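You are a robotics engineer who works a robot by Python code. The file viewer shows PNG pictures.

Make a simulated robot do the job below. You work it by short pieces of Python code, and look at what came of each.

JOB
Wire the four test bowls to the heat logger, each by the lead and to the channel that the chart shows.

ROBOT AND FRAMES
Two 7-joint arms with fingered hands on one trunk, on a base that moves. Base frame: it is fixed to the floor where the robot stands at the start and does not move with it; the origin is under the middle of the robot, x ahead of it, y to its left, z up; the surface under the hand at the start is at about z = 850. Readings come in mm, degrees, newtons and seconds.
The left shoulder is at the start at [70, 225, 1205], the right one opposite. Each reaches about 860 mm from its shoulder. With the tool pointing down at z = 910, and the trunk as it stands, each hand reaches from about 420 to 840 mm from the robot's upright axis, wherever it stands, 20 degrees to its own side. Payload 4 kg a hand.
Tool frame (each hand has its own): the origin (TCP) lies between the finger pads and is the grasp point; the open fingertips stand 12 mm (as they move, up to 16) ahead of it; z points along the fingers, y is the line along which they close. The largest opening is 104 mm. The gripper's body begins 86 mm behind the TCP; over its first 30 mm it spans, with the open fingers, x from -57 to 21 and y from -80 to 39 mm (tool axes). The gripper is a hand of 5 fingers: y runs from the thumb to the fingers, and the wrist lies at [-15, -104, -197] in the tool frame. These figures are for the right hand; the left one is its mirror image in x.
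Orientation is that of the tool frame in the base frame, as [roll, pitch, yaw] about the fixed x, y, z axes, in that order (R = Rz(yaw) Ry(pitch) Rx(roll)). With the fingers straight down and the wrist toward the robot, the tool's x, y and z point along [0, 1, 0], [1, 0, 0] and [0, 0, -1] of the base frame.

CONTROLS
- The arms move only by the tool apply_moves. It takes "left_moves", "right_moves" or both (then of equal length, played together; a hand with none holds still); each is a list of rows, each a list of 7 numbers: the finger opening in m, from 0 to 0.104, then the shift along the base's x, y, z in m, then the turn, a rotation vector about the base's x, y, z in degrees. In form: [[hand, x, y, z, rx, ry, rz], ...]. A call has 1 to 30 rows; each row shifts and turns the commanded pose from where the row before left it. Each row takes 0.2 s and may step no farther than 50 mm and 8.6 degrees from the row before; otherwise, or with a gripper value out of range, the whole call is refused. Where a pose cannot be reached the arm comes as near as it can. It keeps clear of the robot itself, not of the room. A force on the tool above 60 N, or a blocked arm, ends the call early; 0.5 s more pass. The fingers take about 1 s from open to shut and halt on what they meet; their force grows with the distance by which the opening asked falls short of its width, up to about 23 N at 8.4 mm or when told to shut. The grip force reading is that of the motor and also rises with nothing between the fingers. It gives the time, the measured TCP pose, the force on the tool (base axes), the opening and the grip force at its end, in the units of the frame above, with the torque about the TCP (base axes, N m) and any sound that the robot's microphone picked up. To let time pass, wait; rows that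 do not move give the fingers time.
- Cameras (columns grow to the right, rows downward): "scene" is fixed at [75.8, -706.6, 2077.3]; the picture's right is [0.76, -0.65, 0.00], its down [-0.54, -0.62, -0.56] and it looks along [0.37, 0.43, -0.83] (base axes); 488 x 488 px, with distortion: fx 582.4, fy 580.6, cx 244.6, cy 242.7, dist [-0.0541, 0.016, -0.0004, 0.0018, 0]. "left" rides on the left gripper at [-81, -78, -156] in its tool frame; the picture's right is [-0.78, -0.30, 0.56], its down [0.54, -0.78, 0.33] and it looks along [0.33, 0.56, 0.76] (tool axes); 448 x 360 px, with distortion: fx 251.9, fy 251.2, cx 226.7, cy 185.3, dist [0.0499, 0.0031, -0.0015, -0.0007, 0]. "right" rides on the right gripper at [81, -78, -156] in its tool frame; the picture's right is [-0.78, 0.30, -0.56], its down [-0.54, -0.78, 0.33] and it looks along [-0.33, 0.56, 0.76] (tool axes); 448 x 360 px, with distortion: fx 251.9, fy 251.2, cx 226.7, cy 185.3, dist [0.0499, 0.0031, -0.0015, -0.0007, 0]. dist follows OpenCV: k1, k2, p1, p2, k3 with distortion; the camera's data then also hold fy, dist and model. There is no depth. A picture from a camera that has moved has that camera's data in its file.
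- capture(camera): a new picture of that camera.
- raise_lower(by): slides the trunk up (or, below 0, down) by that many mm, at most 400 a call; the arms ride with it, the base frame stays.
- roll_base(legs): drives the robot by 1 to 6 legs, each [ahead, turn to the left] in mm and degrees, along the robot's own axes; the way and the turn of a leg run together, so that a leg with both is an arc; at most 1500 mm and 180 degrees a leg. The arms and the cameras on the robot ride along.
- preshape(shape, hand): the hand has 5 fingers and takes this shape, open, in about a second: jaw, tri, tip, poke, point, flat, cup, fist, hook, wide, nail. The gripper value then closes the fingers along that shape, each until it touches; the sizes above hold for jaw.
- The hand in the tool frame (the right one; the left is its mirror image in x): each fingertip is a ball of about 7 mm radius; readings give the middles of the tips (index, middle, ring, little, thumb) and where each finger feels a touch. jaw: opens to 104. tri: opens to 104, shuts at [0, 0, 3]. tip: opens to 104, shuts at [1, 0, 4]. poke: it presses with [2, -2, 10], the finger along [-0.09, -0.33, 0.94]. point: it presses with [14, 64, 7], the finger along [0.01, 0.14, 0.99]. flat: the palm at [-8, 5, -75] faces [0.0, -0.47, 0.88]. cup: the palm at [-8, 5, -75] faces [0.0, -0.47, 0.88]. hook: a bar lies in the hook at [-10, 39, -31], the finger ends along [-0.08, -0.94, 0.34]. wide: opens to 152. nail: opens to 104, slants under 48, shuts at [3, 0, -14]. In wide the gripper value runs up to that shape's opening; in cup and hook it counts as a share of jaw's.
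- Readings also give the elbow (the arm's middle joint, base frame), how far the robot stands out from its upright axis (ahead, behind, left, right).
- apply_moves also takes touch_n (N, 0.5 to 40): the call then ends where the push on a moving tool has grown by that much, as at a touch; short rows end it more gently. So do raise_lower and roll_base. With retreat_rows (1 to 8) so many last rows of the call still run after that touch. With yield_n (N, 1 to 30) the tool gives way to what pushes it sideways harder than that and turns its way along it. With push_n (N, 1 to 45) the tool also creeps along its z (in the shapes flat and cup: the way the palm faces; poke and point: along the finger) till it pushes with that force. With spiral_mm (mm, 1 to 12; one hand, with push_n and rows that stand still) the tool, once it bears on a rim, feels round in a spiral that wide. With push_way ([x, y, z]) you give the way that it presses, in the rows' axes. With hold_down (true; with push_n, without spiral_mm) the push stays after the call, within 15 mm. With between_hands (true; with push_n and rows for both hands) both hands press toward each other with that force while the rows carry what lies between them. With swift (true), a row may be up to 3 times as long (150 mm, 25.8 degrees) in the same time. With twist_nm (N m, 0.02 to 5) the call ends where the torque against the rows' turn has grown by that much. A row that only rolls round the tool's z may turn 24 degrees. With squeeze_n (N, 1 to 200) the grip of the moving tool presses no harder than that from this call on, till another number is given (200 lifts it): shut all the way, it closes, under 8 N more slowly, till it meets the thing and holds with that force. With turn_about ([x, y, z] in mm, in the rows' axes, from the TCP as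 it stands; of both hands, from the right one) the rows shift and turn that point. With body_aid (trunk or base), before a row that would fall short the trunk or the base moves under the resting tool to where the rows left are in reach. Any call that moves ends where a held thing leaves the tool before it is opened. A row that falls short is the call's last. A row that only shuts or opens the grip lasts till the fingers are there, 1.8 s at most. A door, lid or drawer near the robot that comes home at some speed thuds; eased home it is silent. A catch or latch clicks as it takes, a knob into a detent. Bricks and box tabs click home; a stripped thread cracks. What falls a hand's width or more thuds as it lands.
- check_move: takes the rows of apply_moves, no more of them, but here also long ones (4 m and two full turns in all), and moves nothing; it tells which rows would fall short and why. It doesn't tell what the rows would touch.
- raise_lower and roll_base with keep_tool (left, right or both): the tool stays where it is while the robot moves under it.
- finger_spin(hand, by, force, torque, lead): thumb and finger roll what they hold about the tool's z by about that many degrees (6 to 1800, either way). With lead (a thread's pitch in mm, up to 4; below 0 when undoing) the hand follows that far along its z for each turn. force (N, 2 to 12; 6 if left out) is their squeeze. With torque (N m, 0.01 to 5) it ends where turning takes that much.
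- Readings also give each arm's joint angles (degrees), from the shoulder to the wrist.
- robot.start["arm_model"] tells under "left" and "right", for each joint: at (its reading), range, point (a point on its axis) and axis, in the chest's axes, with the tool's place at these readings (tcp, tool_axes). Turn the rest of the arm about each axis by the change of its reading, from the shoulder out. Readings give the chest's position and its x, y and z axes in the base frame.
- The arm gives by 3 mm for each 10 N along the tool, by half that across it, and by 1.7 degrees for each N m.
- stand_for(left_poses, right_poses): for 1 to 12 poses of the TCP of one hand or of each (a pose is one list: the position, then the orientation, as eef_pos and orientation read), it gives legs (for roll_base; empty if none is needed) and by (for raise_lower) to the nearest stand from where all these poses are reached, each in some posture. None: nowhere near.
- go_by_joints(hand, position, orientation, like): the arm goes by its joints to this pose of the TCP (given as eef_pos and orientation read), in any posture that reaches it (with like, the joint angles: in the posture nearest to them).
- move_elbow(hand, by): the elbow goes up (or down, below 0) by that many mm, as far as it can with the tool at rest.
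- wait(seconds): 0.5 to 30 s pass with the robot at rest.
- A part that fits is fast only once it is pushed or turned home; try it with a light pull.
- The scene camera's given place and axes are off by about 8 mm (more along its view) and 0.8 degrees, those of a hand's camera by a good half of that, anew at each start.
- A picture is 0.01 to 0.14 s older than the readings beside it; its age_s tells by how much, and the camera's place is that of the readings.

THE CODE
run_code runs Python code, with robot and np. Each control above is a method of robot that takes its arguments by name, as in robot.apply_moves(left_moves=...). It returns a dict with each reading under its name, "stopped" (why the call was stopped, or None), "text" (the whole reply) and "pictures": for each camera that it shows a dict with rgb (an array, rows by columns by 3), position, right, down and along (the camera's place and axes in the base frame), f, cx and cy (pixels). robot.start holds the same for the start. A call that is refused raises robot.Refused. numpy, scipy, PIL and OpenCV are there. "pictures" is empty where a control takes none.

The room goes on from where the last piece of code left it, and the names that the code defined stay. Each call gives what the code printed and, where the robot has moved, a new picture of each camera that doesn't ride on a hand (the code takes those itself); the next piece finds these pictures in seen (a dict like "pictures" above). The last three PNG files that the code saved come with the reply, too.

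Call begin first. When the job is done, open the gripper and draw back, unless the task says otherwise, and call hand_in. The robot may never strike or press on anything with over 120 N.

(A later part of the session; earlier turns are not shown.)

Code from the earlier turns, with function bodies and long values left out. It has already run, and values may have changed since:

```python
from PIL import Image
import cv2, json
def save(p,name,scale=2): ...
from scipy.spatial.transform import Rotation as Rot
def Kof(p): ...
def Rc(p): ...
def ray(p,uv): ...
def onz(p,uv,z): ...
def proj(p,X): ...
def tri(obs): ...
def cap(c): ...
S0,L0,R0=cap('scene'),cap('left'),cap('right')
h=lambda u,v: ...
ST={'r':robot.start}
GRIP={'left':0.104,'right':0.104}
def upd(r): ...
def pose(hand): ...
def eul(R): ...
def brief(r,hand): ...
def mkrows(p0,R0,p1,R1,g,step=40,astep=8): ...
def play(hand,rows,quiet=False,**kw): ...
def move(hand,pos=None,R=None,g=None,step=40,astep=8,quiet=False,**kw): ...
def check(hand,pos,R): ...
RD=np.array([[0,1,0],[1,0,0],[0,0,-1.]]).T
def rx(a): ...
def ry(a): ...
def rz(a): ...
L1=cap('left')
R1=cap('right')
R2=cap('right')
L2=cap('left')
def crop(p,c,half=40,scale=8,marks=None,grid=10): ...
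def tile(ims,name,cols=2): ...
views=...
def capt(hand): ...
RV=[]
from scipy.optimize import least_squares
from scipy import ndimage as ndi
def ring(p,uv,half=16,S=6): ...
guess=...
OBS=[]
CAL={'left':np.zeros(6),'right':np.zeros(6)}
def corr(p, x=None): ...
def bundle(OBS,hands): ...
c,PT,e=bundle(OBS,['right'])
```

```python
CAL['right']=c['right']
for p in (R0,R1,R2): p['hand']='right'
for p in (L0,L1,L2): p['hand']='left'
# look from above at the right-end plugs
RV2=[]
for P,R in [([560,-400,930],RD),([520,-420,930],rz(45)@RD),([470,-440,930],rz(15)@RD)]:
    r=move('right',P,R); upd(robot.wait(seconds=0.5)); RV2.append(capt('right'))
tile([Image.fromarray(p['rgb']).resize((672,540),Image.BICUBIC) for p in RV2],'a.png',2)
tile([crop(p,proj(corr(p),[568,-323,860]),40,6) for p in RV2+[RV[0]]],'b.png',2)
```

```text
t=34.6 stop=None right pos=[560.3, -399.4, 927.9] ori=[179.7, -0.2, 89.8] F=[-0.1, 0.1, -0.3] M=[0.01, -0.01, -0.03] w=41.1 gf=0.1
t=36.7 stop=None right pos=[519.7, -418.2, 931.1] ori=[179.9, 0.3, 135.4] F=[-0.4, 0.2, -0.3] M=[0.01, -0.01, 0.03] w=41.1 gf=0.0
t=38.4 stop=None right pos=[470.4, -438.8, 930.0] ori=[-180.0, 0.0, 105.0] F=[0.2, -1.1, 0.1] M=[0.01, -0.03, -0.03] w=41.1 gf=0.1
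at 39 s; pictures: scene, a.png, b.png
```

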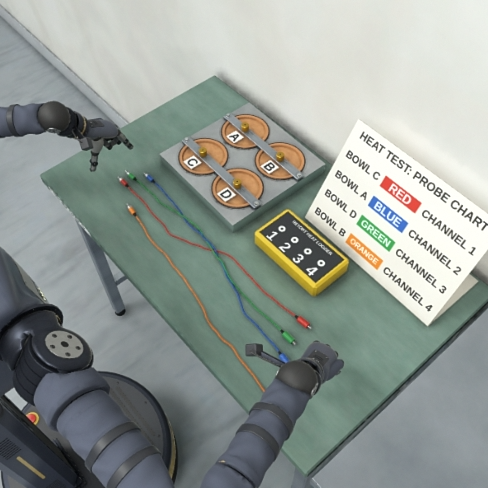

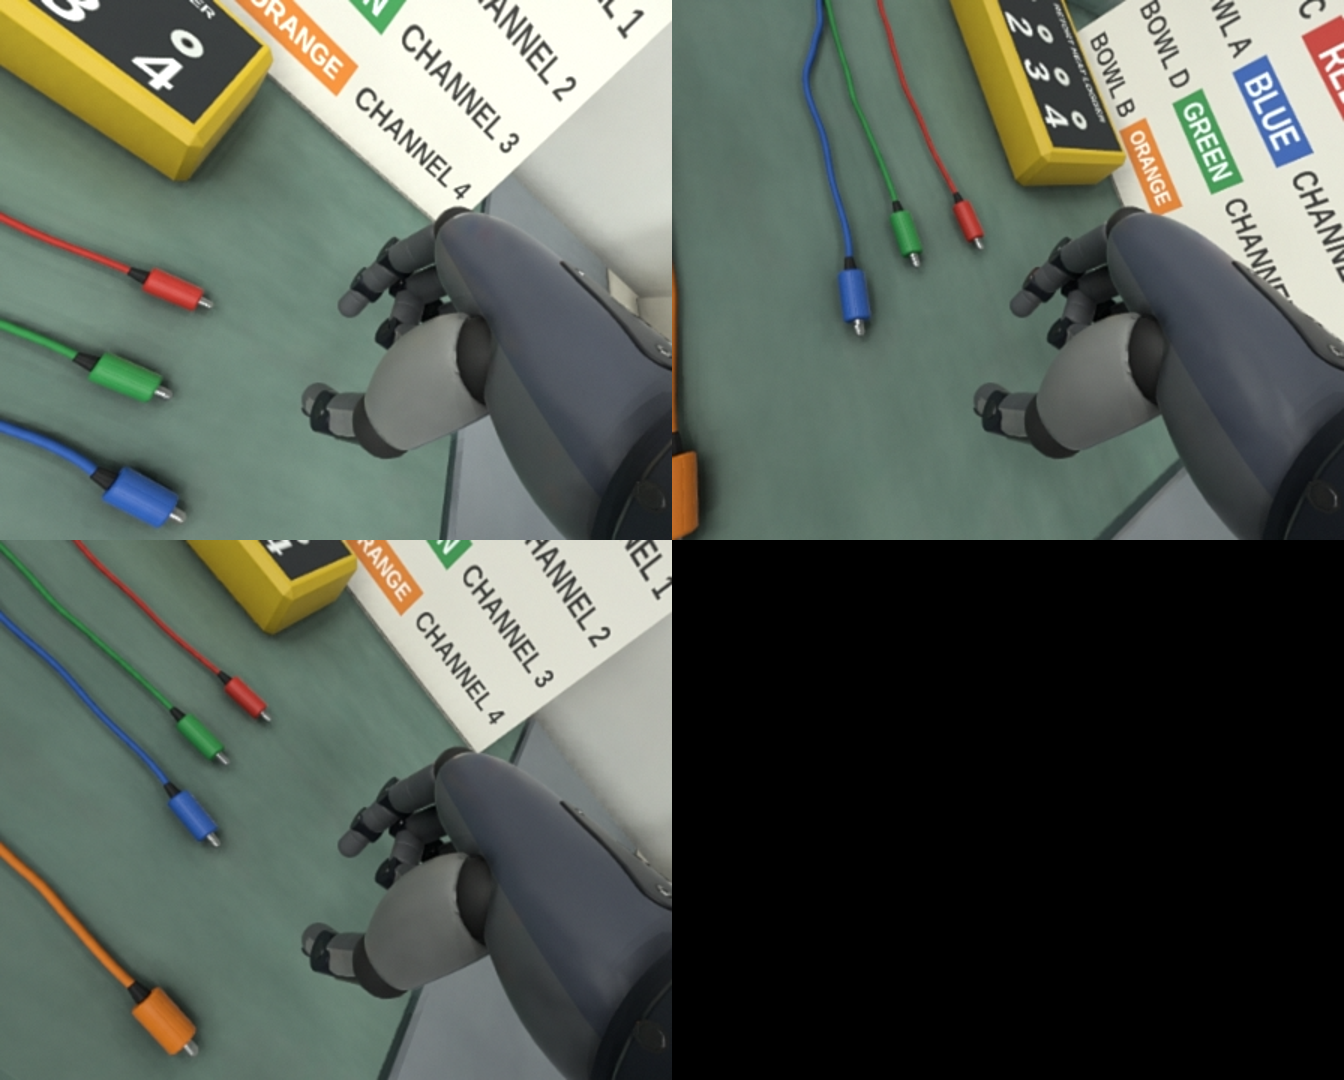

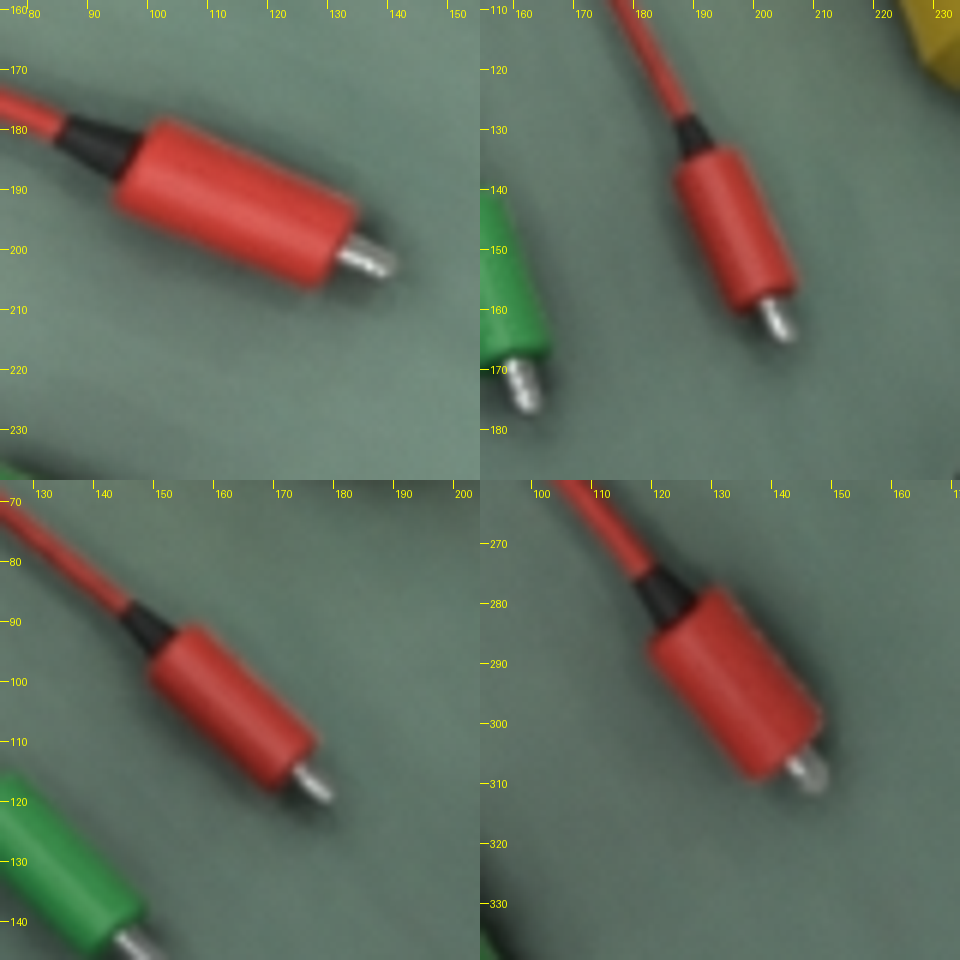

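```python
def score(a,col):
    a=a.astype(float); r,g,b=a[...,0],a[...,1],a[...,2]; s=r+g+b+40
    return {'red':(r-g)/s,'green':(g-(r+b)/2)/s,'blue':(b-(r+g)/2)/s,'orange':(r-b)/s}[col]
TH={'red':0.12,'green':0.125,'blue':0.11,'orange':0.17}
def blob(p,uv,col,half=40,S=4,opn=0):
    u0,v0=int(round(uv[0]))-half,int(round(uv[1]))-half
    a=np.array(Image.fromarray(p['rgb']).crop((u0,v0,u0+2*half,v0+2*half)).resize((2*half*S,)*2,Image.BICUBIC))
    m=ndi.binary_fill_holes(score(a,col)>TH[col])
    if opn: m=cv2.morphologyEx(m.astype(np.uint8),cv2.MORPH_OPEN,cv2.getStructuringElement(cv2.MORPH_ELLIPSE,(opn,opn)))>0
    lab,n=ndi.label(m)
    if n==0: return None
    dt=ndi.distance_transform_edt(m); yy,xx=np.mgrid[:m.shape[0],:m.shape[1]]
    w=dt*np.exp(-((yy-half*S)**2+(xx-half*S)**2)/(2*(15*S)**2))
    l=lab.flat[np.argmax(w)]
    ys,xs=np.nonzero(lab==l)
    return np.c_[u0+(xs+.5)/S-.5,v0+(ys+.5)/S-.5]
ANG=np.linspace(0,2*np.pi,24,endpoint=False); DIRS=np.c_[np.cos(ANG),np.sin(ANG)]
def dirv(az,el): 
    a,e=np.radians([az,el]); return np.array([np.cos(a)*np.cos(e),np.sin(a)*np.cos(e),np.sin(e)])
def cylpts(c,d,rad,L,n=32):
    u=np.cross(d,[0,0,1.]) if abs(d[2])<0.9 else np.cross(d,[1.,0,0]); u/=np.linalg.norm(u); v=np.cross(d,u)
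    t=np.linspace(0,2*np.pi,n,endpoint=False); ring_=np.outer(np.cos(t),u)+np.outer(np.sin(t),v)
    return np.r_[c+d*L/2+rad*ring_,c-d*L/2+rad*ring_]
def fitcyl(ps,col,c0,az0,rad=7,L=30,z=None,fixsize=False,show=None):
    data=[]
    for p in ps:
        q=corr(p); uv=proj(q,c0)
        if not(15<uv[0]<433 and 15<uv[1]<345): continue
        b=blob(p,uv,col)
        if b is None: continue
        data.append((q,(b@DIRS.T).max(0)))
    def f(x):
        P=cylpts(x[:3],dirv(x[3],0),x[4],x[5])
        res=[((proj(q,P)@DIRS.T).max(0)-s) for q,s in data]
        if z is not None: res.append([(x[2]-z)*10])
        if fixsize: res.append([(x[4]-rad)*10,(x[5]-L)*10])
        return np.concatenate(res)
    s=least_squares(f,[*c0,az0,rad,L],loss='soft_l1',f_scale=0.7)
    e=f(s.x); print(col,s.x,'n',len(data),'rms',[round(float(np.sqrt((e[24*i:24*i+24]**2).mean())),1) for i in range(len(data))])
    if show: tile([crop(q,proj(q,s.x[:3]),30,6,marks=proj(q,cylpts(s.x[:3],dirv(s.x[3],0),s.x[4],s.x[5],8))) for q,_ in data],show,3)
    return s.x
PR={}
PR['red']=fitcyl(RV2+[RV[0],RV[1],RV[3],R1,R2],'red',[568,-323,860],-78,show='a.png')
PR['green']=fitcyl(RV2+[RV[3],R1,R2],'green',[518,-328,860],-85)
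PR['blue']=fitcyl(RV2+[R1,R2],'blue',[475,-363,860],-93)
PR['orange']=fitcyl([RV2[2],R1,R2],'orange',[389,-429,860],-93)
print(tri([(corr(p),uv) for p,uv in zip(RV2+[RV[0]],[(141.5,203),(206,165.5),(179.5,120),(148.5,310.5)])]))
print(tri([(corr(p),uv) for p,uv in zip(RV2+[RV[0]],[(85.5,180),(189,128),(145.5,87.5),(119.5,275)])]))
```

```text
red [ 574.  -319.5  856.1  -84.1    6.8   29.6] n 8 rms [0.6, 0.5, 1.1, 0.4, 0.6, 0.8, 0.8, 1.2]
green [ 521.1 -324.9  855.   -89.5    6.7   29.6] n 6 rms [0.8, 0.4, 1.3, 0.8, 0.9, 1.3]
blue [ 476.7 -361.1  855.1  -97.4    6.9   30.1] n 5 rms [0.8, 0.3, 1.5, 0.9, 1.3]
orange [ 387.6 -428.7  858.6  -95.6    6.9   29.7] n 3 rms [1.4, 1.7, 0.5]
(array([ 577.3, -343.1,  855.3]), [array([-1.1,  0.6]), array([-0.6,  0.1]), array([ 1.4, -0.2]), array([ 0.1, -0.5])])
(array([ 571. , -294.8,  857. ]), [array([-0.5,  0.1]), array([-0.5, -0.1]), array([1.4, 0.3]), array([-0.5, -0.3])])
at 39 s; pictures: a.png
```

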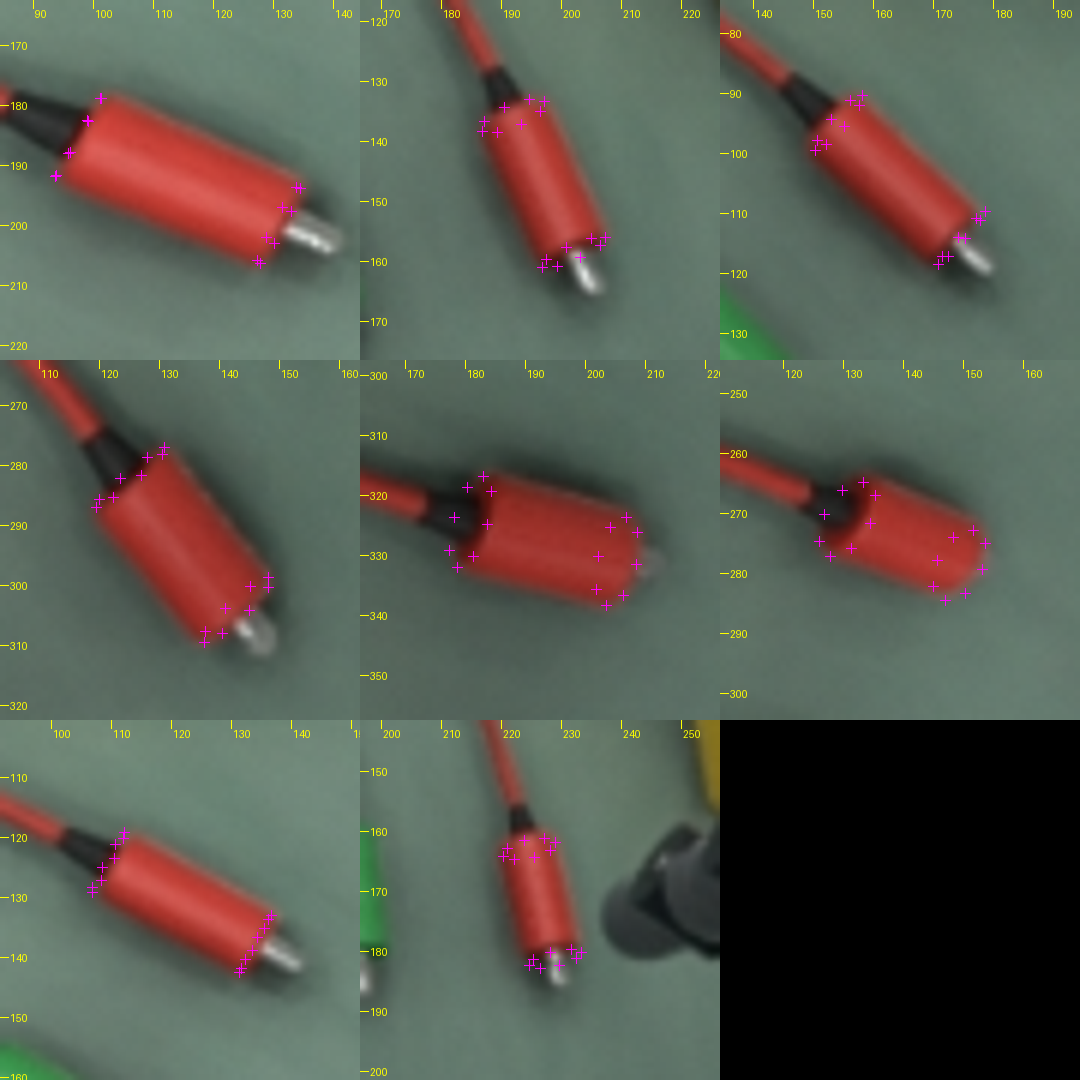

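```python
for n,P in [('A',[870,222,925]),('B',[866,68,925]),('C',[717,229,925]),('D',[712,76,925])]:
    for psi in (0,30,60,90):
        R=rz(psi)@rx(-45)@RD
        print(n,psi,robot.stand_for(left_poses=[[*P,*eul(R)]])['text'].replace('\n',' '))
for col,x in PR.items():
    R=rz(x[3]+90)@rx(-45)@RD
    print(col,check('right',x[:3],R))
for P in ([564,286,858],[532,328,858],[502,323,858],[463,225,858]):
    print(check('left',P,rx(45)@RD))
```

```text
A 0 legs: [[0.0, 18.4], [237.2, 0.0], [0.0, -18.4]] by: 0.0
A 30 legs: [[150.0, 0.0]] by: 0.0
A 60 legs: [[150.0, 0.0]] by: 0.0
A 90 legs: [[150.0, 0.0]] by: -100.0
B 0 legs: [[225.0, 0.0]] by: 0.0
B 30 legs: [[150.0, 0.0]] by: 0.0
B 60 legs: [[0.0, -26.6], [167.7, 0.0], [0.0, 26.6]] by: 0.0
B 90 legs: [[0.0, -18.4], [237.2, 0.0], [0.0, 18.4]] by: 0.0
C 0 legs: [[75.0, 0.0]] by: 0.0
C 30 legs: [] by: 0.0
C 60 legs: [] by: 0.0
C 90 legs: [] by: -100.0
D 0 legs: [[75.0, 0.0]] by: 0.0
D 30 legs: [] by: 0.0
D 60 legs: [] by: 0.0
D 90 legs: [[75.0, 0.0]] by: 0.0
red every row is in reach
right fingertips at the last pose, as now bent (base frame): [[601.0, -321.0, 853.0], [568.0, -294.0, 896.0], [565.0, -300.0, 913.0], [564.0, -304.0, 925.0], [546.0, -326.0, 854.0]]
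green every row is in reach
right fingertips at the last pose, as now bent (base frame): [[548.0, -329.0, 852.0], [518.0, -299.0, 895.0], [514.0, -305.0, 912.0], [513.0, -309.0, 924.0], [493.0, -329.0, 853.0]]
blue every row is in reach
right fingertips at the last pose, as now bent (base frame): [[503.0, -369.0, 852.0], [477.0, -335.0, 895.0], [473.0, -340.0, 912.0], [471.0, -344.0, 924.0], [449.0, -361.0, 853.0]]
orange every row is in reach
right fingertips at the last pose, as now bent (base frame): [[414.0, -436.0, 855.0], [387.0, -403.0, 899.0], [383.0, -408.0, 916.0], [381.0, -412.0, 928.0], [360.0, -430.0, 856.0]]
every row is in reach
left fingertips at the last pose, as now bent (base frame): [[620.0, 286.0, 857.0], [559.0, 258.0, 898.0], [555.0, 264.0, 915.0], [554.0, 268.0, 927.0], [502.0, 287.0, 857.0]]
every row is in reach
left fingertips at the last pose, as now bent (base frame): [[588.0, 328.0, 857.0], [527.0, 300.0, 898.0], [523.0, 306.0, 915.0], [522.0, 310.0, 927.0], [470.0, 329.0, 857.0]]
every row is in reach
left fingertips at the last pose, as now bent (base frame): [[558.0, 323.0, 857.0], [497.0, 296.0, 898.0], [493.0, 301.0, 915.0], [492.0, 305.0, 927.0], [440.0, 324.0, 857.0]]
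every row is in reach
left fingertips at the last pose, as now bent (base frame): [[519.0, 225.0, 857.0], [458.0, 197.0, 898.0], [454.0, 203.0, 915.0], [453.0, 207.0, 927.0], [401.0, 226.0, 857.0]]
at 39 s; pictures: scene
```

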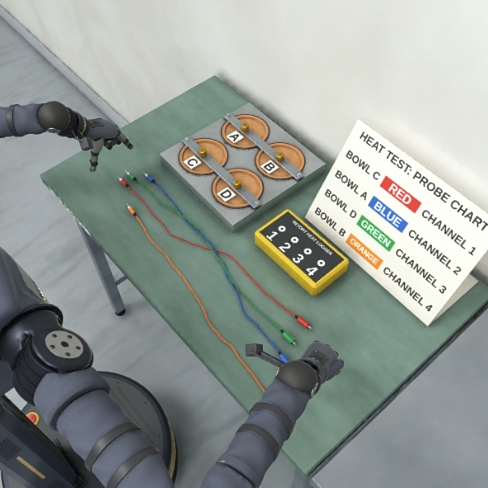

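```python
GRIP['left']=0.04
lviews=[([640,280,990],RD),([670,200,980],rz(-30)@RD),([680,100,990],rz(-30)@ry(-15)@RD),([660,0,980],rz(-60)@RD),([640,-60,980],rz(-30)@RD),([650,-30,990],rz(-20)@rx(-35)@RD),([680,130,980],rz(25)@rx(-40)@RD),([700,160,990],rz(20)@ry(-25)@RD)]
LV=[]
for P,R in lviews:
    t=check('left',P,R)
    if not t.startswith('every'): print(P,t); continue
    r=move('left',P,R)
    if r['stopped']: break
    upd(robot.wait(seconds=0.7))
    LV.append(capt('left'))
tile([Image.fromarray(p['rgb']) for p in LV],'a.png',3)
```

```text
t=40.2 stop=None left pos=[637.9, 279.1, 990.9] ori=[179.8, 0.1, 89.9] F=[-0.2, 0.0, -0.1] M=[0.0, -0.05, 0.02] w=41.1 gf=0.1
t=42.2 stop=None left pos=[670.1, 199.5, 980.4] ori=[179.9, 0.1, 60.0] F=[0.2, -0.5, -0.5] M=[0.03, 0.01, 0.01] w=39.7 gf=0.2
t=44.0 stop=None left pos=[680.0, 102.9, 989.7] ori=[165.1, -0.2, 60.1] F=[-0.7, 0.1, 0.6] M=[-0.03, 0.02, 0.01] w=39.7 gf=0.0
t=46.3 stop=None left pos=[660.5, -1.5, 978.7] ori=[-179.9, 0.2, 30.0] F=[0.5, -0.4, 0.4] M=[0.03, -0.01, 0.03] w=39.7 gf=0.0
t=48.3 stop=None left pos=[638.7, -60.7, 982.5] ori=[-179.7, -0.3, 60.2] F=[0.0, -0.1, -0.2] M=[-0.02, -0.04, 0.0] w=39.8 gf=0.0
t=50.4 stop=None left pos=[649.6, -30.0, 987.7] ori=[179.9, 35.3, 69.9] F=[-0.7, -0.1, 0.2] M=[0.0, 0.02, 0.03] w=39.8 gf=0.0
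t=52.8 stop=None left pos=[681.3, 130.9, 981.6] ori=[-180.0, 40.0, 114.7] F=[0.9, -0.5, -0.3] M=[-0.01, -0.04, 0.01] w=39.8 gf=0.0
t=55.2 stop=None left pos=[699.8, 159.6, 990.6] ori=[154.8, 0.1, 110.1] F=[0.0, -0.8, -0.8] M=[0.04, -0.01, -0.02] w=39.8 gf=0.0
at 56 s; pictures: scene, a.png
```

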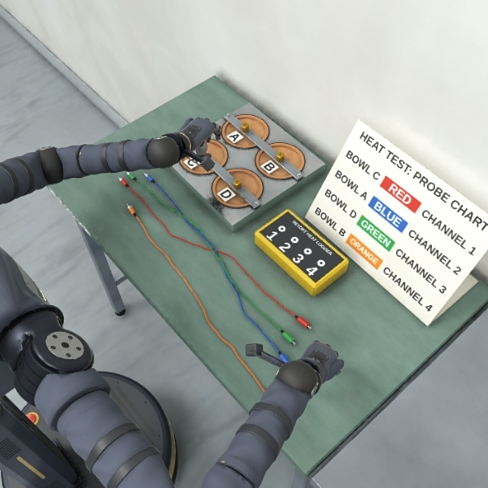

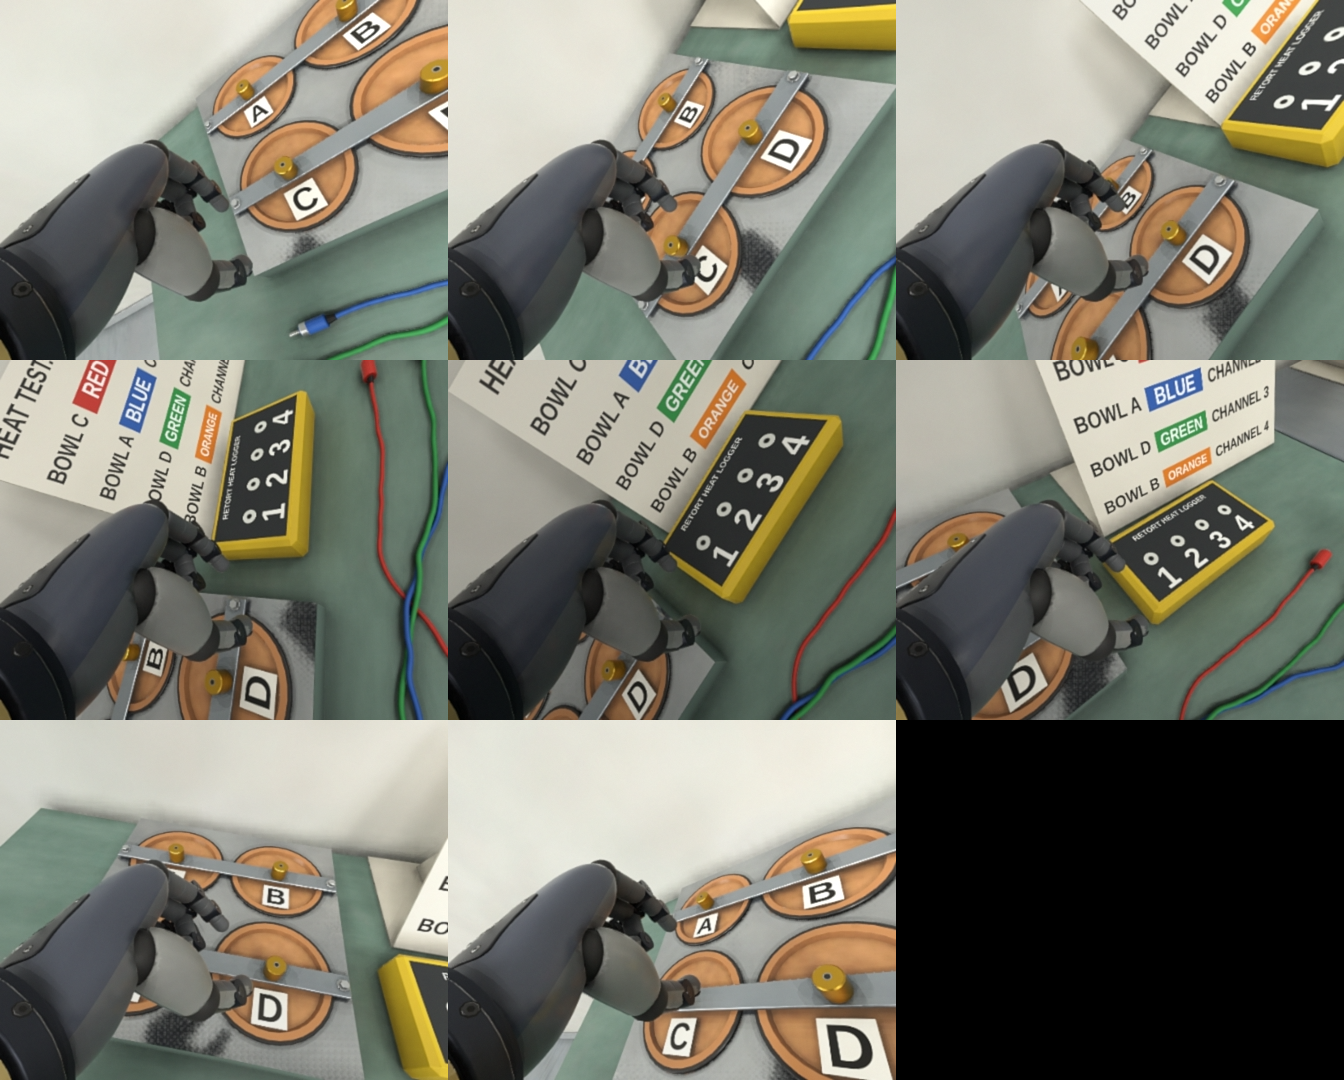

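```python
gb=[{'A':(243,87),'B':(346,4),'C':(284,164),'D':(433,70)},{'B':(218,101),'D':(299,129),'C':(225,245)},{'D':(275,230),'C':(182,350)},{'D':(212,322)},{'D':(159,310)},{'B':(61,179)},{'A':(175,129),'B':(280,146),'D':(276,244)},{'A':(255,177),'B':(363,136),'D':(379,256)}]
def hole(p,uv,rad=2.5,S=6,half=8):
    u0,v0=int(round(uv[0]))-half,int(round(uv[1]))-half
    a=np.array(Image.fromarray(p['rgb']).crop((u0,v0,u0+2*half,v0+2*half)).resize((2*half*S,)*2,Image.BICUBIC)).astype(float)
    g=a[...,0]; d=ndi.gaussian_filter(g,2.2*S)-ndi.gaussian_filter(g,0.9*S)
    yy,xx=np.mgrid[:g.shape[0],:g.shape[1]]; U=u0+(xx+.5)/S-.5; V=v0+(yy+.5)/S-.5
    d[(U-uv[0])**2+(V-uv[1])**2>rad**2]=-1e9
    i=np.argmax(d); return np.array([U.flat[i],V.flat[i]])
ims=[];OB2=[]
for p,gs in zip(LV,gb):
    for n,uv in gs.items():
        c_=hole(p,uv); OB2.append((p,n,c_)); ims.append(crop(p,uv,14,8,marks=[c_],grid=0))
tile(ims,'a.png',5)
gl={2:[(388,102),(414,68)],3:[(250,156),(254,124),(258,96),(262,69)],4:[(255,183),(276,149),(297,115),(319,80)],5:[(255,198),(282,181),(306,165),(328,150)]}
for i,gs in gl.items():
    for k,gv in enumerate(gs):
        c_=ring(LV[i],gv)
        if c_ is not None: OB2.append((LV[i],'ch%d'%(k+1),c_))
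c,PT,e=bundle(OBS+OB2,['left','right']); print(e[len(OBS):].T)
```

```text
left [-0.16, 1.0, -7.74, -0.24, 0.02, 0.43] [0.86, 1.02, 0.37, 0.17, 0.15, 0.07]
right [-0.15, 0.29, -2.24, 0.15, 0.06, 0.21] [1.56, 1.06, 0.83, 0.19, 0.32, 0.16]
A [867.4 225.5 912.1] [1.5 0.7 1.2]
B [866.3  73.2 908.7] [1.  0.4 1. ]
C [714.6 229.4 912. ] [1.2 0.6 1.6]
D [710.7  76.8 911.7] [0.4 0.3 0.5]
ch1 [ 698.7 -109.7  900.1] [0.4 0.4 0.5]
ch2 [ 698.5 -155.8  900.5] [0.4 0.3 0.4]
ch3 [ 698.4 -201.8  900.6] [0.4 0.3 0.5]
ch4 [ 698.4 -247.7  900.8] [0.5 0.4 0.7]
rms 0.5490439314051944 max 1.8531088655103645
[[ 0.  -0.   0.   0.4 -1.2 -0.2 -0.6  0.1  0.2  0.1  0.1  0.8  0.4 -0.3 -0.  -0.1  0.   0.   0.3  0.2 -0.   0.  -0.  -0.  -0.1 -0.1 -0.1 -0.2 -0.2 -0.1 -0.2
  -0.2]
 [ 0.2 -1.9  0.1  0.4 -0.  -0.2 -1.  -0.1  0.4  0.6 -0.   0.3 -0.7 -0.2 -0.8  0.4  1.7 -0.1  0.2  0.2 -0.1 -0.1  0.1  0.2 -0.2 -0.2 -0.1 -0.  -0.2 -0.1  0.1
   0.3]]
at 56 s; pictures: a.png
```

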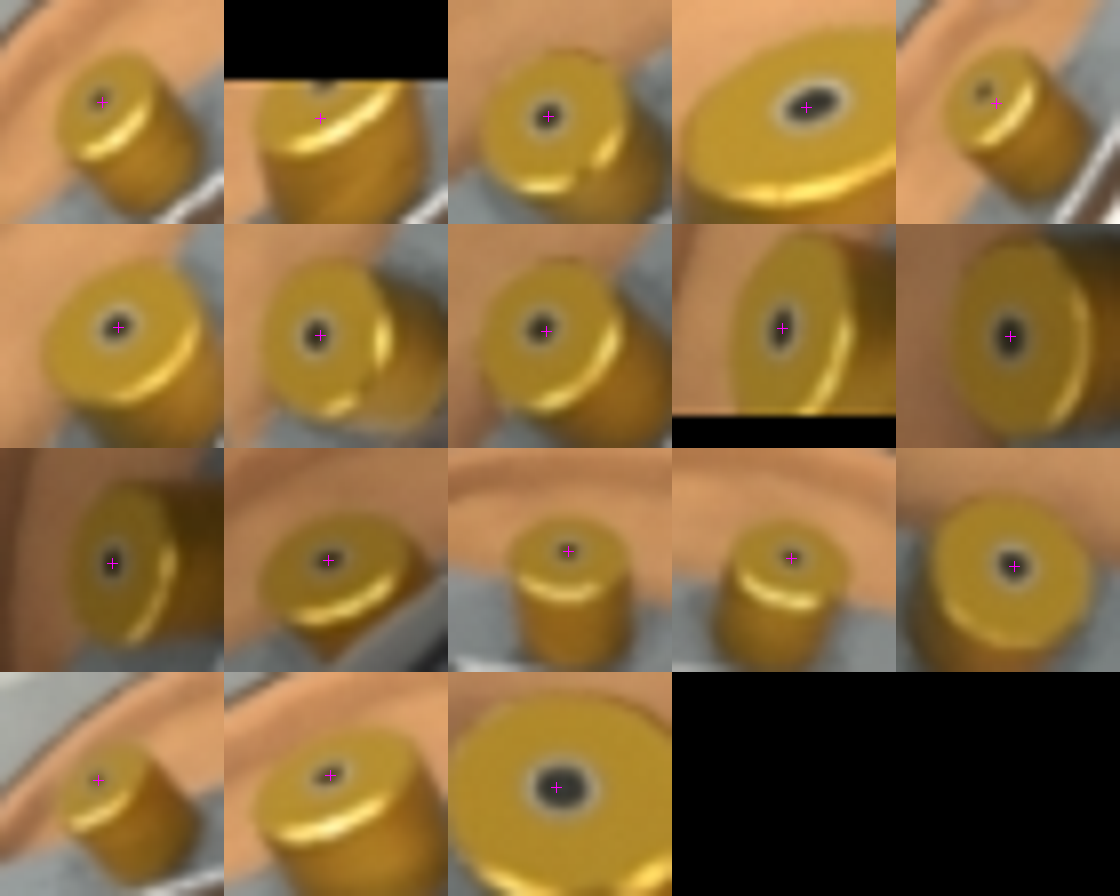

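```python
OB3=[]
for k,(p,n,uv) in enumerate(OB2):
    if k==1: continue
    if k==4: uv=uv+np.array([-1.6,-1.4])
    if k==17: uv=uv+np.array([0.7,0])
    if k==3: uv=uv+np.array([0.4,-0.3])
    OB3.append((p,n,uv))
c,PT,e=bundle(OBS+OB3,['left','right']); CAL.update(c)
PR['red']=fitcyl(RV2+[RV[0],RV[1],RV[3],R1,R2,LV[5]],'red',[574,-320,856],-84)
def Rpick_r(az,t=45): return rz(az+90)@rx(-t)@RD
x=PR['red']
move('left',[600,-60,1000],rz(-20)@rx(-35)@RD)
GRIP['right']=0.034
move('right',[x[0],x[1],940],Rpick_r(x[3]))
move('right',[x[0],x[1]+2,885],Rpick_r(x[3]))
upd(robot.wait(seconds=0.5))
a=capt('right');b=capt('left')
save(a,'a.png');save(b,'b.png')
print(ST['r']['right_fingertips'],ST['r']['right_joint angles'],ST['r']['right_elbow'])
```

```text
left [-0.24, 0.08, -7.36, -0.11, -0.02, 0.34] [0.81, 0.99, 0.35, 0.16, 0.14, 0.07]
right [-0.23, 0.38, -2.17, 0.14, 0.05, 0.22] [1.56, 1.07, 0.83, 0.2, 0.32, 0.17]
A [867.2 225.3 911.9] [1.5 0.7 1.2]
B [864.7  72.7 911.3] [1.4 0.4 1.1]
C [714.6 229.3 912.3] [1.3 0.6 1.8]
D [711.1  76.6 911.5] [0.4 0.3 0.5]
ch1 [ 698.6 -109.7  900. ] [0.4 0.4 0.5]
ch2 [ 698.5 -155.8  900.3] [0.4 0.3 0.4]
ch3 [ 698.4 -201.7  900.4] [0.4 0.3 0.5]
ch4 [ 698.4 -247.7  900.6] [0.5 0.4 0.7]
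rms 0.48776120535038464 max 1.7008711297806194
red [ 573.1 -320.   857.3  -84.1    6.7   29.6] n 9 rms [0.5, 0.4, 1.4, 0.4, 0.8, 1.1, 0.7, 1.1, 1.0]
t=57.9 stop=None left pos=[600.8, -60.1, 998.0] ori=[-179.9, 34.6, 69.8] F=[0.5, -0.6, -0.2] M=[-0.02, 0.02, 0.0] w=39.8 gf=0.0
t=60.1 stop=None right pos=[572.3, -319.9, 939.6] ori=[179.6, 44.8, 95.8] F=[0.4, 0.3, 0.5] M=[0.0, 0.0, -0.02] w=31.6 gf=0.0
t=61.0 stop=None right pos=[573.0, -317.4, 883.9] ori=[-179.8, 45.0, 95.5] F=[-0.4, -0.3, 0.2] M=[-0.06, 0.01, 0.03] w=31.6 gf=0.1
[[1.0, 24.2, 4.1], [-9.0, -3.6, -47.5], [-25.2, -6.5, -54.5], [-36.0, -7.8, -61.4], [-1.0, -24.8, 2.7]] [57.9, 46.2, -78.9, 104.6, 10.5, -90.9, 39.3] [275.5, -446.9, 1077.3]
at 61 s; pictures: scene, a.png, b.png
```

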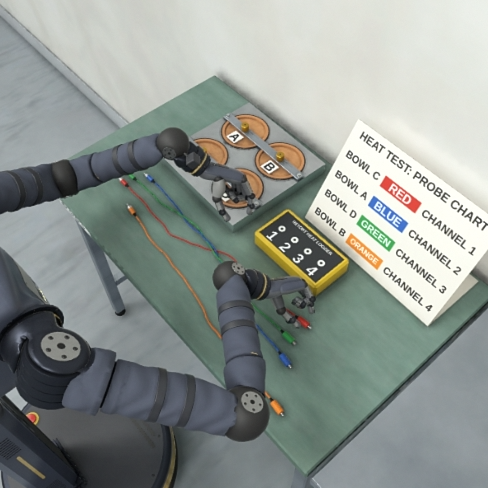

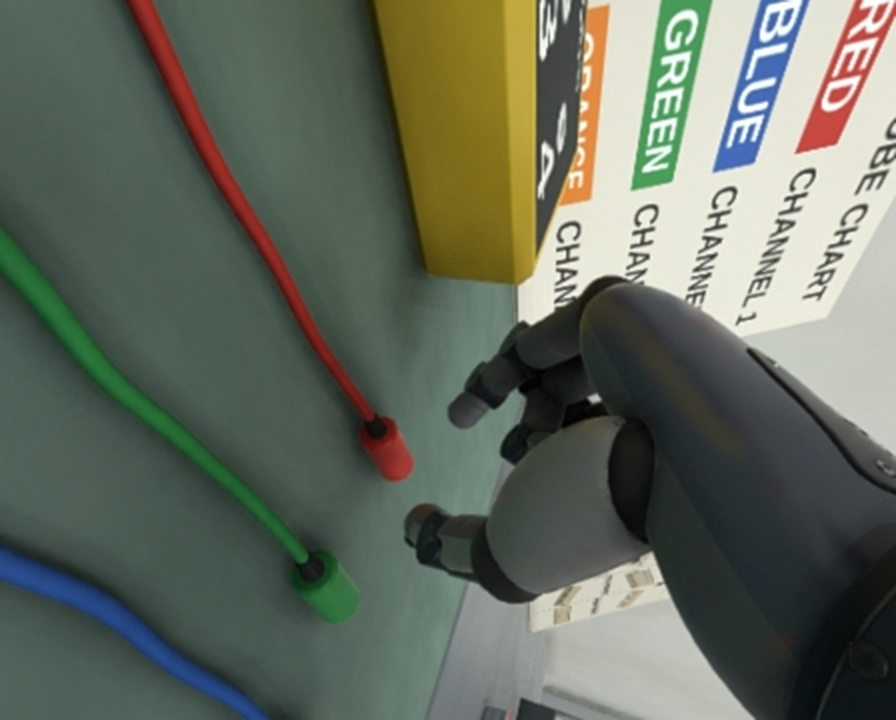

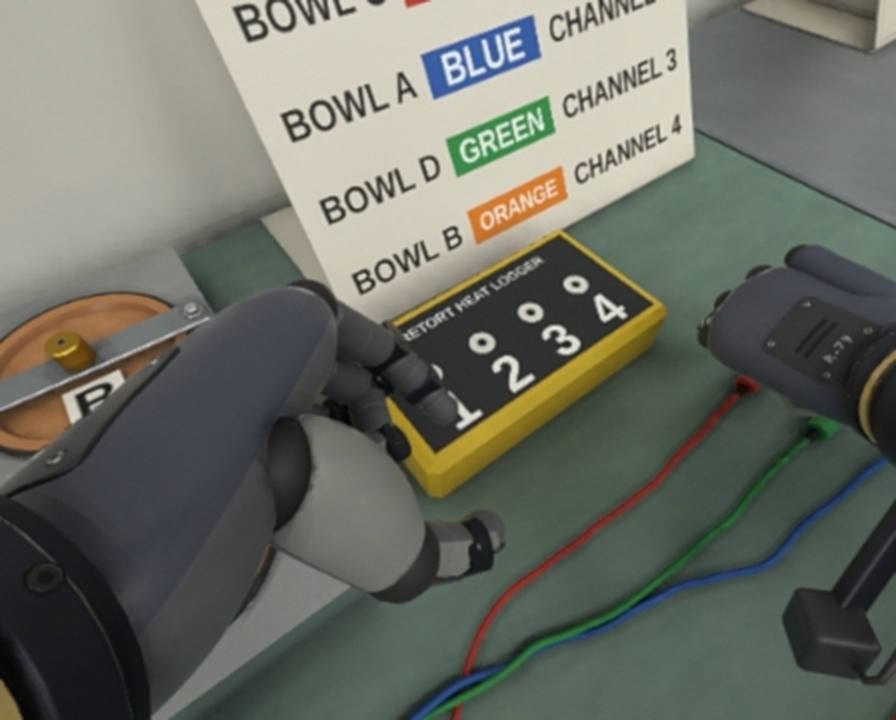

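```python
move('left',[600,30,1000],rz(-20)@rx(-35)@RD)
def fine(hand,P,R,tol=0.5,n=3):
    for i in range(n):
        upd(robot.wait(seconds=0.5))
        p,Rm=pose(hand)
        ea=np.linalg.norm(Rot.from_matrix(R@Rm.T).as_rotvec(degrees=True))
        if np.linalg.norm(p-P)<tol and ea<0.4: break
        move(hand,P,R,quiet=True)
    p,Rm=pose(hand); print('fine',hand,p,'err',p-P,eul(Rm))
def tipsw(hand):
    p,R=pose(hand); return np.array(ST['r'][hand+'_fingertips'])@R.T+p
d=dirv(x[3],0); T=x[:3]-5*d; R=Rpick_r(x[3])
fine('right',np.array([T[0],T[1],872]),R)
r=move('right',[T[0],T[1],855],R,step=2,touch_n=2)
print(r['text']); print(tipsw('right'))
a=capt('right'); tile([crop(a,(215,235),60,7)],'a.png')
```

```text
t=62.6 stop=None left pos=[601.6, 29.9, 1000.9] ori=[-179.9, 35.1, 70.1] F=[-0.1, -0.6, -0.9] M=[0.04, -0.01, -0.02] w=39.8 gf=0.1
fine right [ 571.9 -314.   871.9] err [-0.7  1.  -0.1] [179.9  44.8  95.8]
t=68.5 stop=stopped in row 8 (right hand): the force on the tool changed by as much as was asked; the commanded pose now lies on the row's line, as far along as the tool got right pos=[573.9, -314.7, 860.5] ori=[-180.0, 44.8, 95.9] F=[0.5, 0.4, -0.3] M=[0.02, 0.0, 0.01] w=32.3 gf=0.1
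time_s: 68.5
left_eef_pos: [601.5, 29.7, 1001.0]
left_orientation: [-179.8, 35.1, 70.1]
left_ft_force: [0.9, -0.7, -0.4]
left_moment: [-0.01, 0.0, 0.01]
left_gripper_width: 39.8
left_grasp_force: 0.0
left_shape: tip
left_fingertips: [[-0.5, 27.0, 3.0], [9.2, -3.6, -47.1], [25.1, -6.1, -55.1], [36.0, -8.6, -62.7], [0.1, -27.8, 2.5]]
left_joint angles: [50.5, 23.7, -37.2, 90.2, 64.1, -70.7, 32.0]
left_elbow: [316.3, 345.2, 1021.3]
right_eef_pos: [573.9, -314.7, 860.5]
right_orientation: [-180.0, 44.8, 95.9]
right_ft_force: [0.5, 0.4, -0.3]
right_moment: [0.02, 0.0, 0.01]
right_gripper_width: 32.3
right_grasp_force: 0.1
right_shape: tip
right_fingertips: [[-0.7, 24.0, 4.3], [-9.0, -3.6, -47.5], [-25.2, -6.5, -54.5], [-36.0, -7.8, -61.4], [-1.0, -24.8, 2.7]]
right_touch: [-, -, -, -, [3.1, -28.9, 12.6]]
right_joint angles: [55.6, 45.0, -79.6, 102.3, 8.2, -88.5, 40.9]
right_elbow: [276.6, -444.2, 1068.8]
right joints allow a turn about the tool's z of: [170.0, -200.0]
trunk travel left (down, up): [-700.0, 240.0]
robot x, y, heading: [-1.3, -0.2, -0.1]
stands out: [663.0, 270.0, 425.0, 516.0]
chest position: [0.2, -0.3, 1205.7]
chest axes: [[1.0, 0.0, -0.0001], [0.0, 1.0, 0.0], [0.0001, 0.0, 1.0]]
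stopped in row 8 (right hand): the force on the tool changed by as much as was asked; the commanded pose now lies on the row's line, as far along as the tool got
[[ 598.1 -315.7  857.9]
 [ 567.5 -288.1  900.5]
 [ 565.3 -295.   916.9]
 [ 564.3 -297.9  929.4]
 [ 549.5 -319.8  859.3]]
at 69 s; pictures: scene, a.png
```

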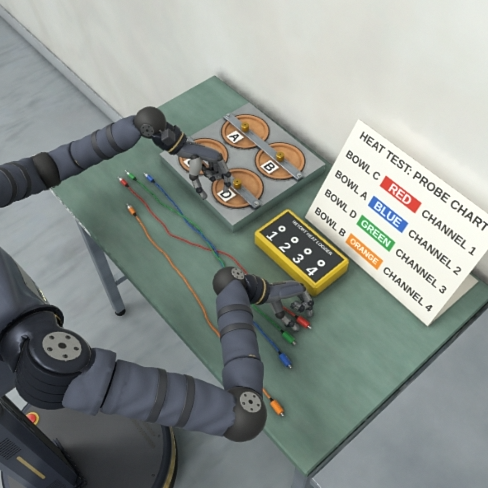

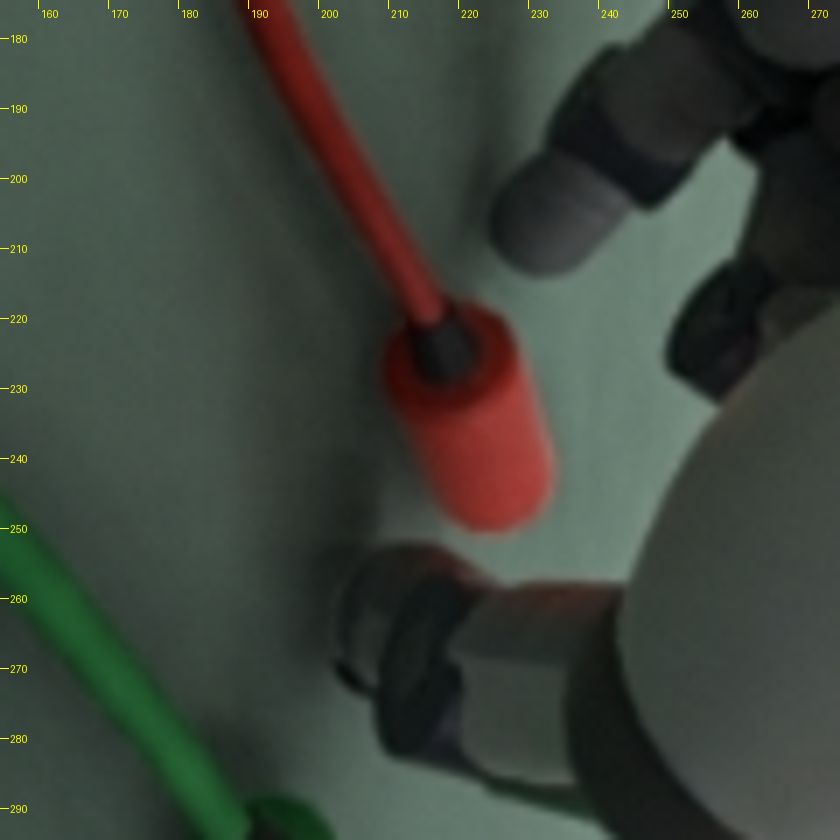

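```python
def grip(hand,g,n=1,**kw):
    return play(hand,[[g,0,0,0,0,0,0]]*n,**kw)
r=grip('right',0.02,2)
r=grip('right',0.0,3,squeeze_n=20)
print(r['right_fingertips'],r.get('right_touch'))
a=capt('right')
p,R=pose('right')
r=move('right',p+[0,0,25],R,step=8)
print(r['right_fingertips'],r.get('right_touch'))
b=capt('right'); tile([crop(a,(215,235),40,7),crop(b,(215,235),40,7)],'a.png')
```

```text
t=69.5 stop=None right pos=[574.0, -314.9, 860.5] ori=[179.9, 44.8, 95.8] F=[0.2, 0.8, 0.6] M=[0.01, -0.02, 0.03] w=18.0 gf=0.0
t=71.0 stop=None right pos=[573.9, -314.8, 860.7] ori=[179.9, 44.8, 95.8] F=[0.2, -1.1, 0.5] M=[-0.02, 0.0, 0.01] w=9.9 gf=8.6
[[1.0, 10.8, 3.5], [-8.1, -3.3, -54.8], [-24.2, -8.2, -62.4], [-36.2, -7.9, -68.2], [0.0, -13.4, 2.4]] [[1.1, 7.6, 4.9], None, None, None, [1.1, -7.6, 3.7]]
t=72.2 stop=None right pos=[574.9, -314.7, 885.5] ori=[-179.7, 45.0, 96.2] F=[-0.2, -0.3, 0.5] M=[0.02, 0.02, 0.0] w=9.9 gf=9.2
[[1.0, 10.8, 3.5], [-8.1, -1.4, -58.4], [-25.6, -5.2, -65.1], [-36.8, -5.2, -71.1], [0.0, -13.4, 2.4]] [[1.5, 6.3, 4.4], None, None, None, [1.3, -8.3, 4.0]]
at 72 s; pictures: scene, a.png
```

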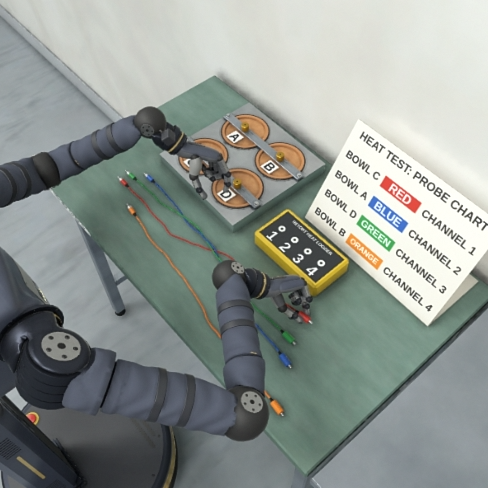

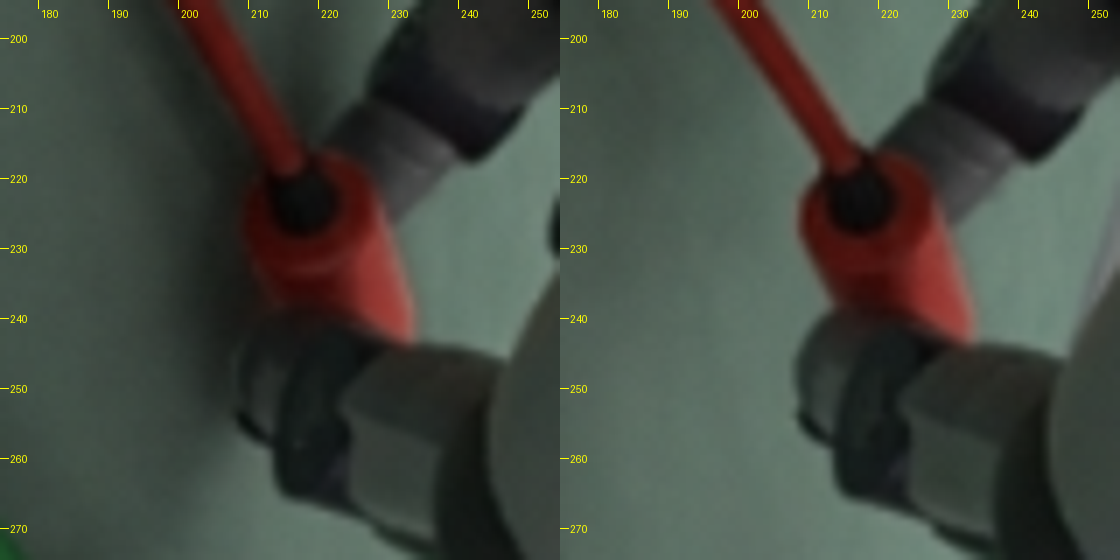

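```python
RI=rz(-15)@rx(45)@RD
move('left',[630,90,1000],rz(-35)@rx(-35)@RD)
move('right',[590,-270,960],Rpick_r(-90,30),step=20,astep=5)
r=move('right',[660,-170,970],RI,step=20,astep=5)
r=move('right',[698,-112,945],RI,step=20,astep=5)
print(r['right_fingertips'],r.get('right_touch'))
upd(robot.wait(seconds=0.7))
a=capt('right');b=capt('left'); save(a,'a.png'); save(b,'b.png')
```

```text
t=73.3 stop=None left pos=[630.6, 91.0, 999.1] ori=[-179.7, 35.2, 54.9] F=[-0.1, 1.1, 0.4] M=[0.02, -0.03, 0.02] w=39.8 gf=0.1
t=75.0 stop=None right pos=[590.4, -268.8, 961.6] ori=[179.9, 29.9, 90.0] F=[0.5, -0.3, -1.1] M=[-0.01, -0.05, -0.01] w=9.9 gf=9.1
t=78.9 stop=None right pos=[660.1, -169.7, 970.3] ori=[-180.0, -44.9, 74.7] F=[0.1, -0.2, 0.1] M=[-0.02, -0.01, 0.0] w=9.6 gf=8.5
t=80.5 stop=None right pos=[697.7, -111.6, 944.0] ori=[179.8, -45.3, 75.6] F=[-0.3, 0.5, -0.5] M=[0.0, -0.05, 0.01] w=9.5 gf=8.6
[[1.0, 10.8, 3.5], [-8.1, -1.4, -58.4], [-24.7, -4.3, -65.1], [-36.8, -5.2, -71.1], [-0.2, -12.8, 3.6]] [[1.8, 7.3, 4.3], None, None, None, [0.8, -7.9, 3.6]]
at 81 s; pictures: scene, a.png, b.png
```

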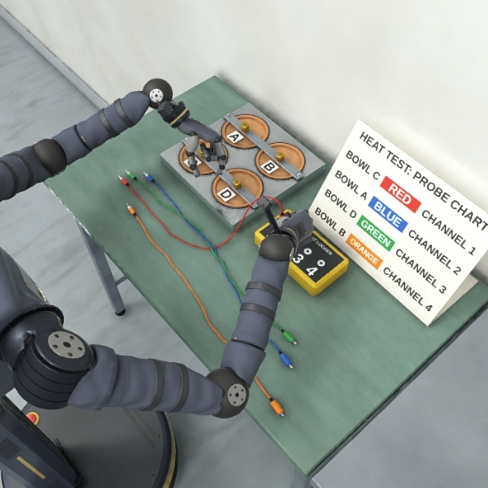

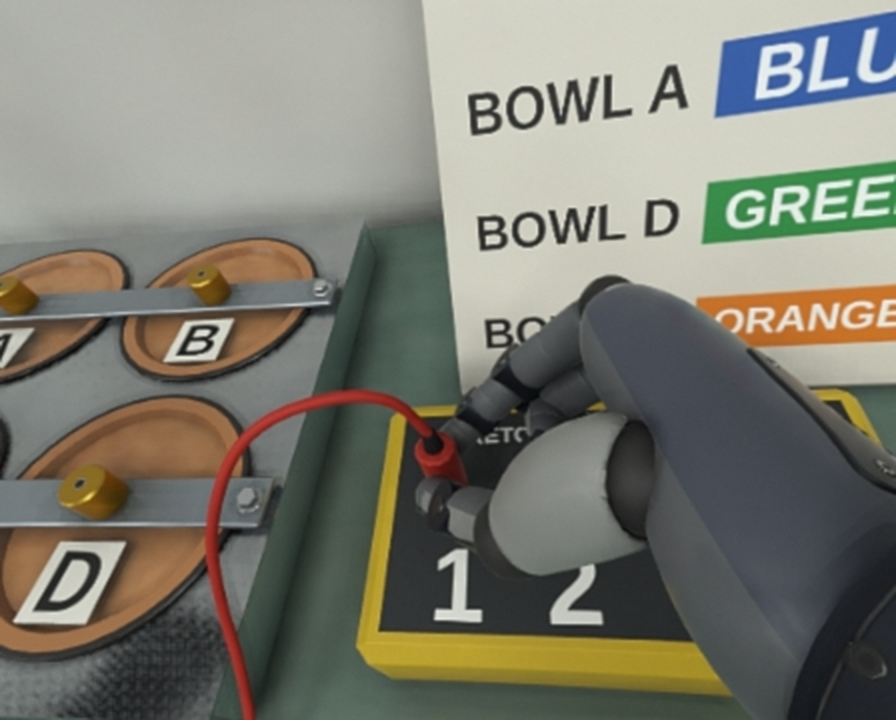

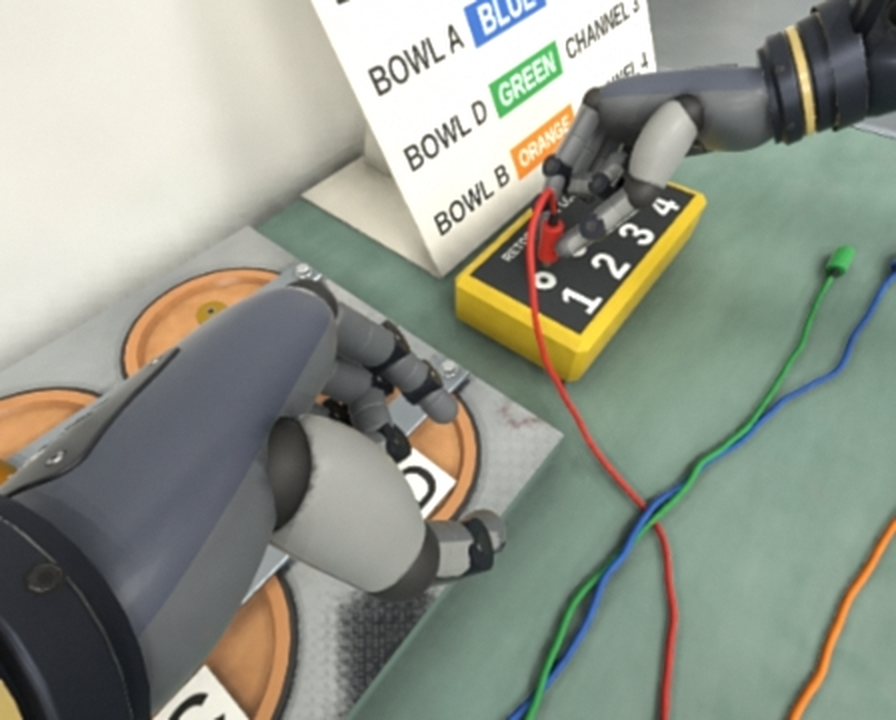

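```python
Ro=rz(-50)@rx(42)@RD
print(check('left',[570,60,1020],rz(-45)@RD))
move('left',[570,60,1020],rz(-45)@RD)
print(check('left',[615,-5,965],Ro))
```

```text
every row is in reach
left fingertips at the last pose, as now bent (base frame): [[588.0, 40.0, 1016.0], [573.0, 68.0, 1067.0], [582.0, 82.0, 1075.0], [589.0, 90.0, 1082.0], [550.0, 79.0, 1017.0]]
t=82.9 stop=None left pos=[570.2, 58.2, 1022.3] ori=[179.6, -0.1, 44.8] F=[0.4, 0.0, 0.1] M=[-0.02, 0.0, 0.0] w=39.8 gf=0.1
every row is in reach
left fingertips at the last pose, as now bent (base frame): [[633.0, -23.0, 959.0], [592.0, -17.0, 1003.0], [595.0, -11.0, 1020.0], [597.0, -8.0, 1033.0], [597.0, 19.0, 960.0]]
at 83 s; pictures: scene
```

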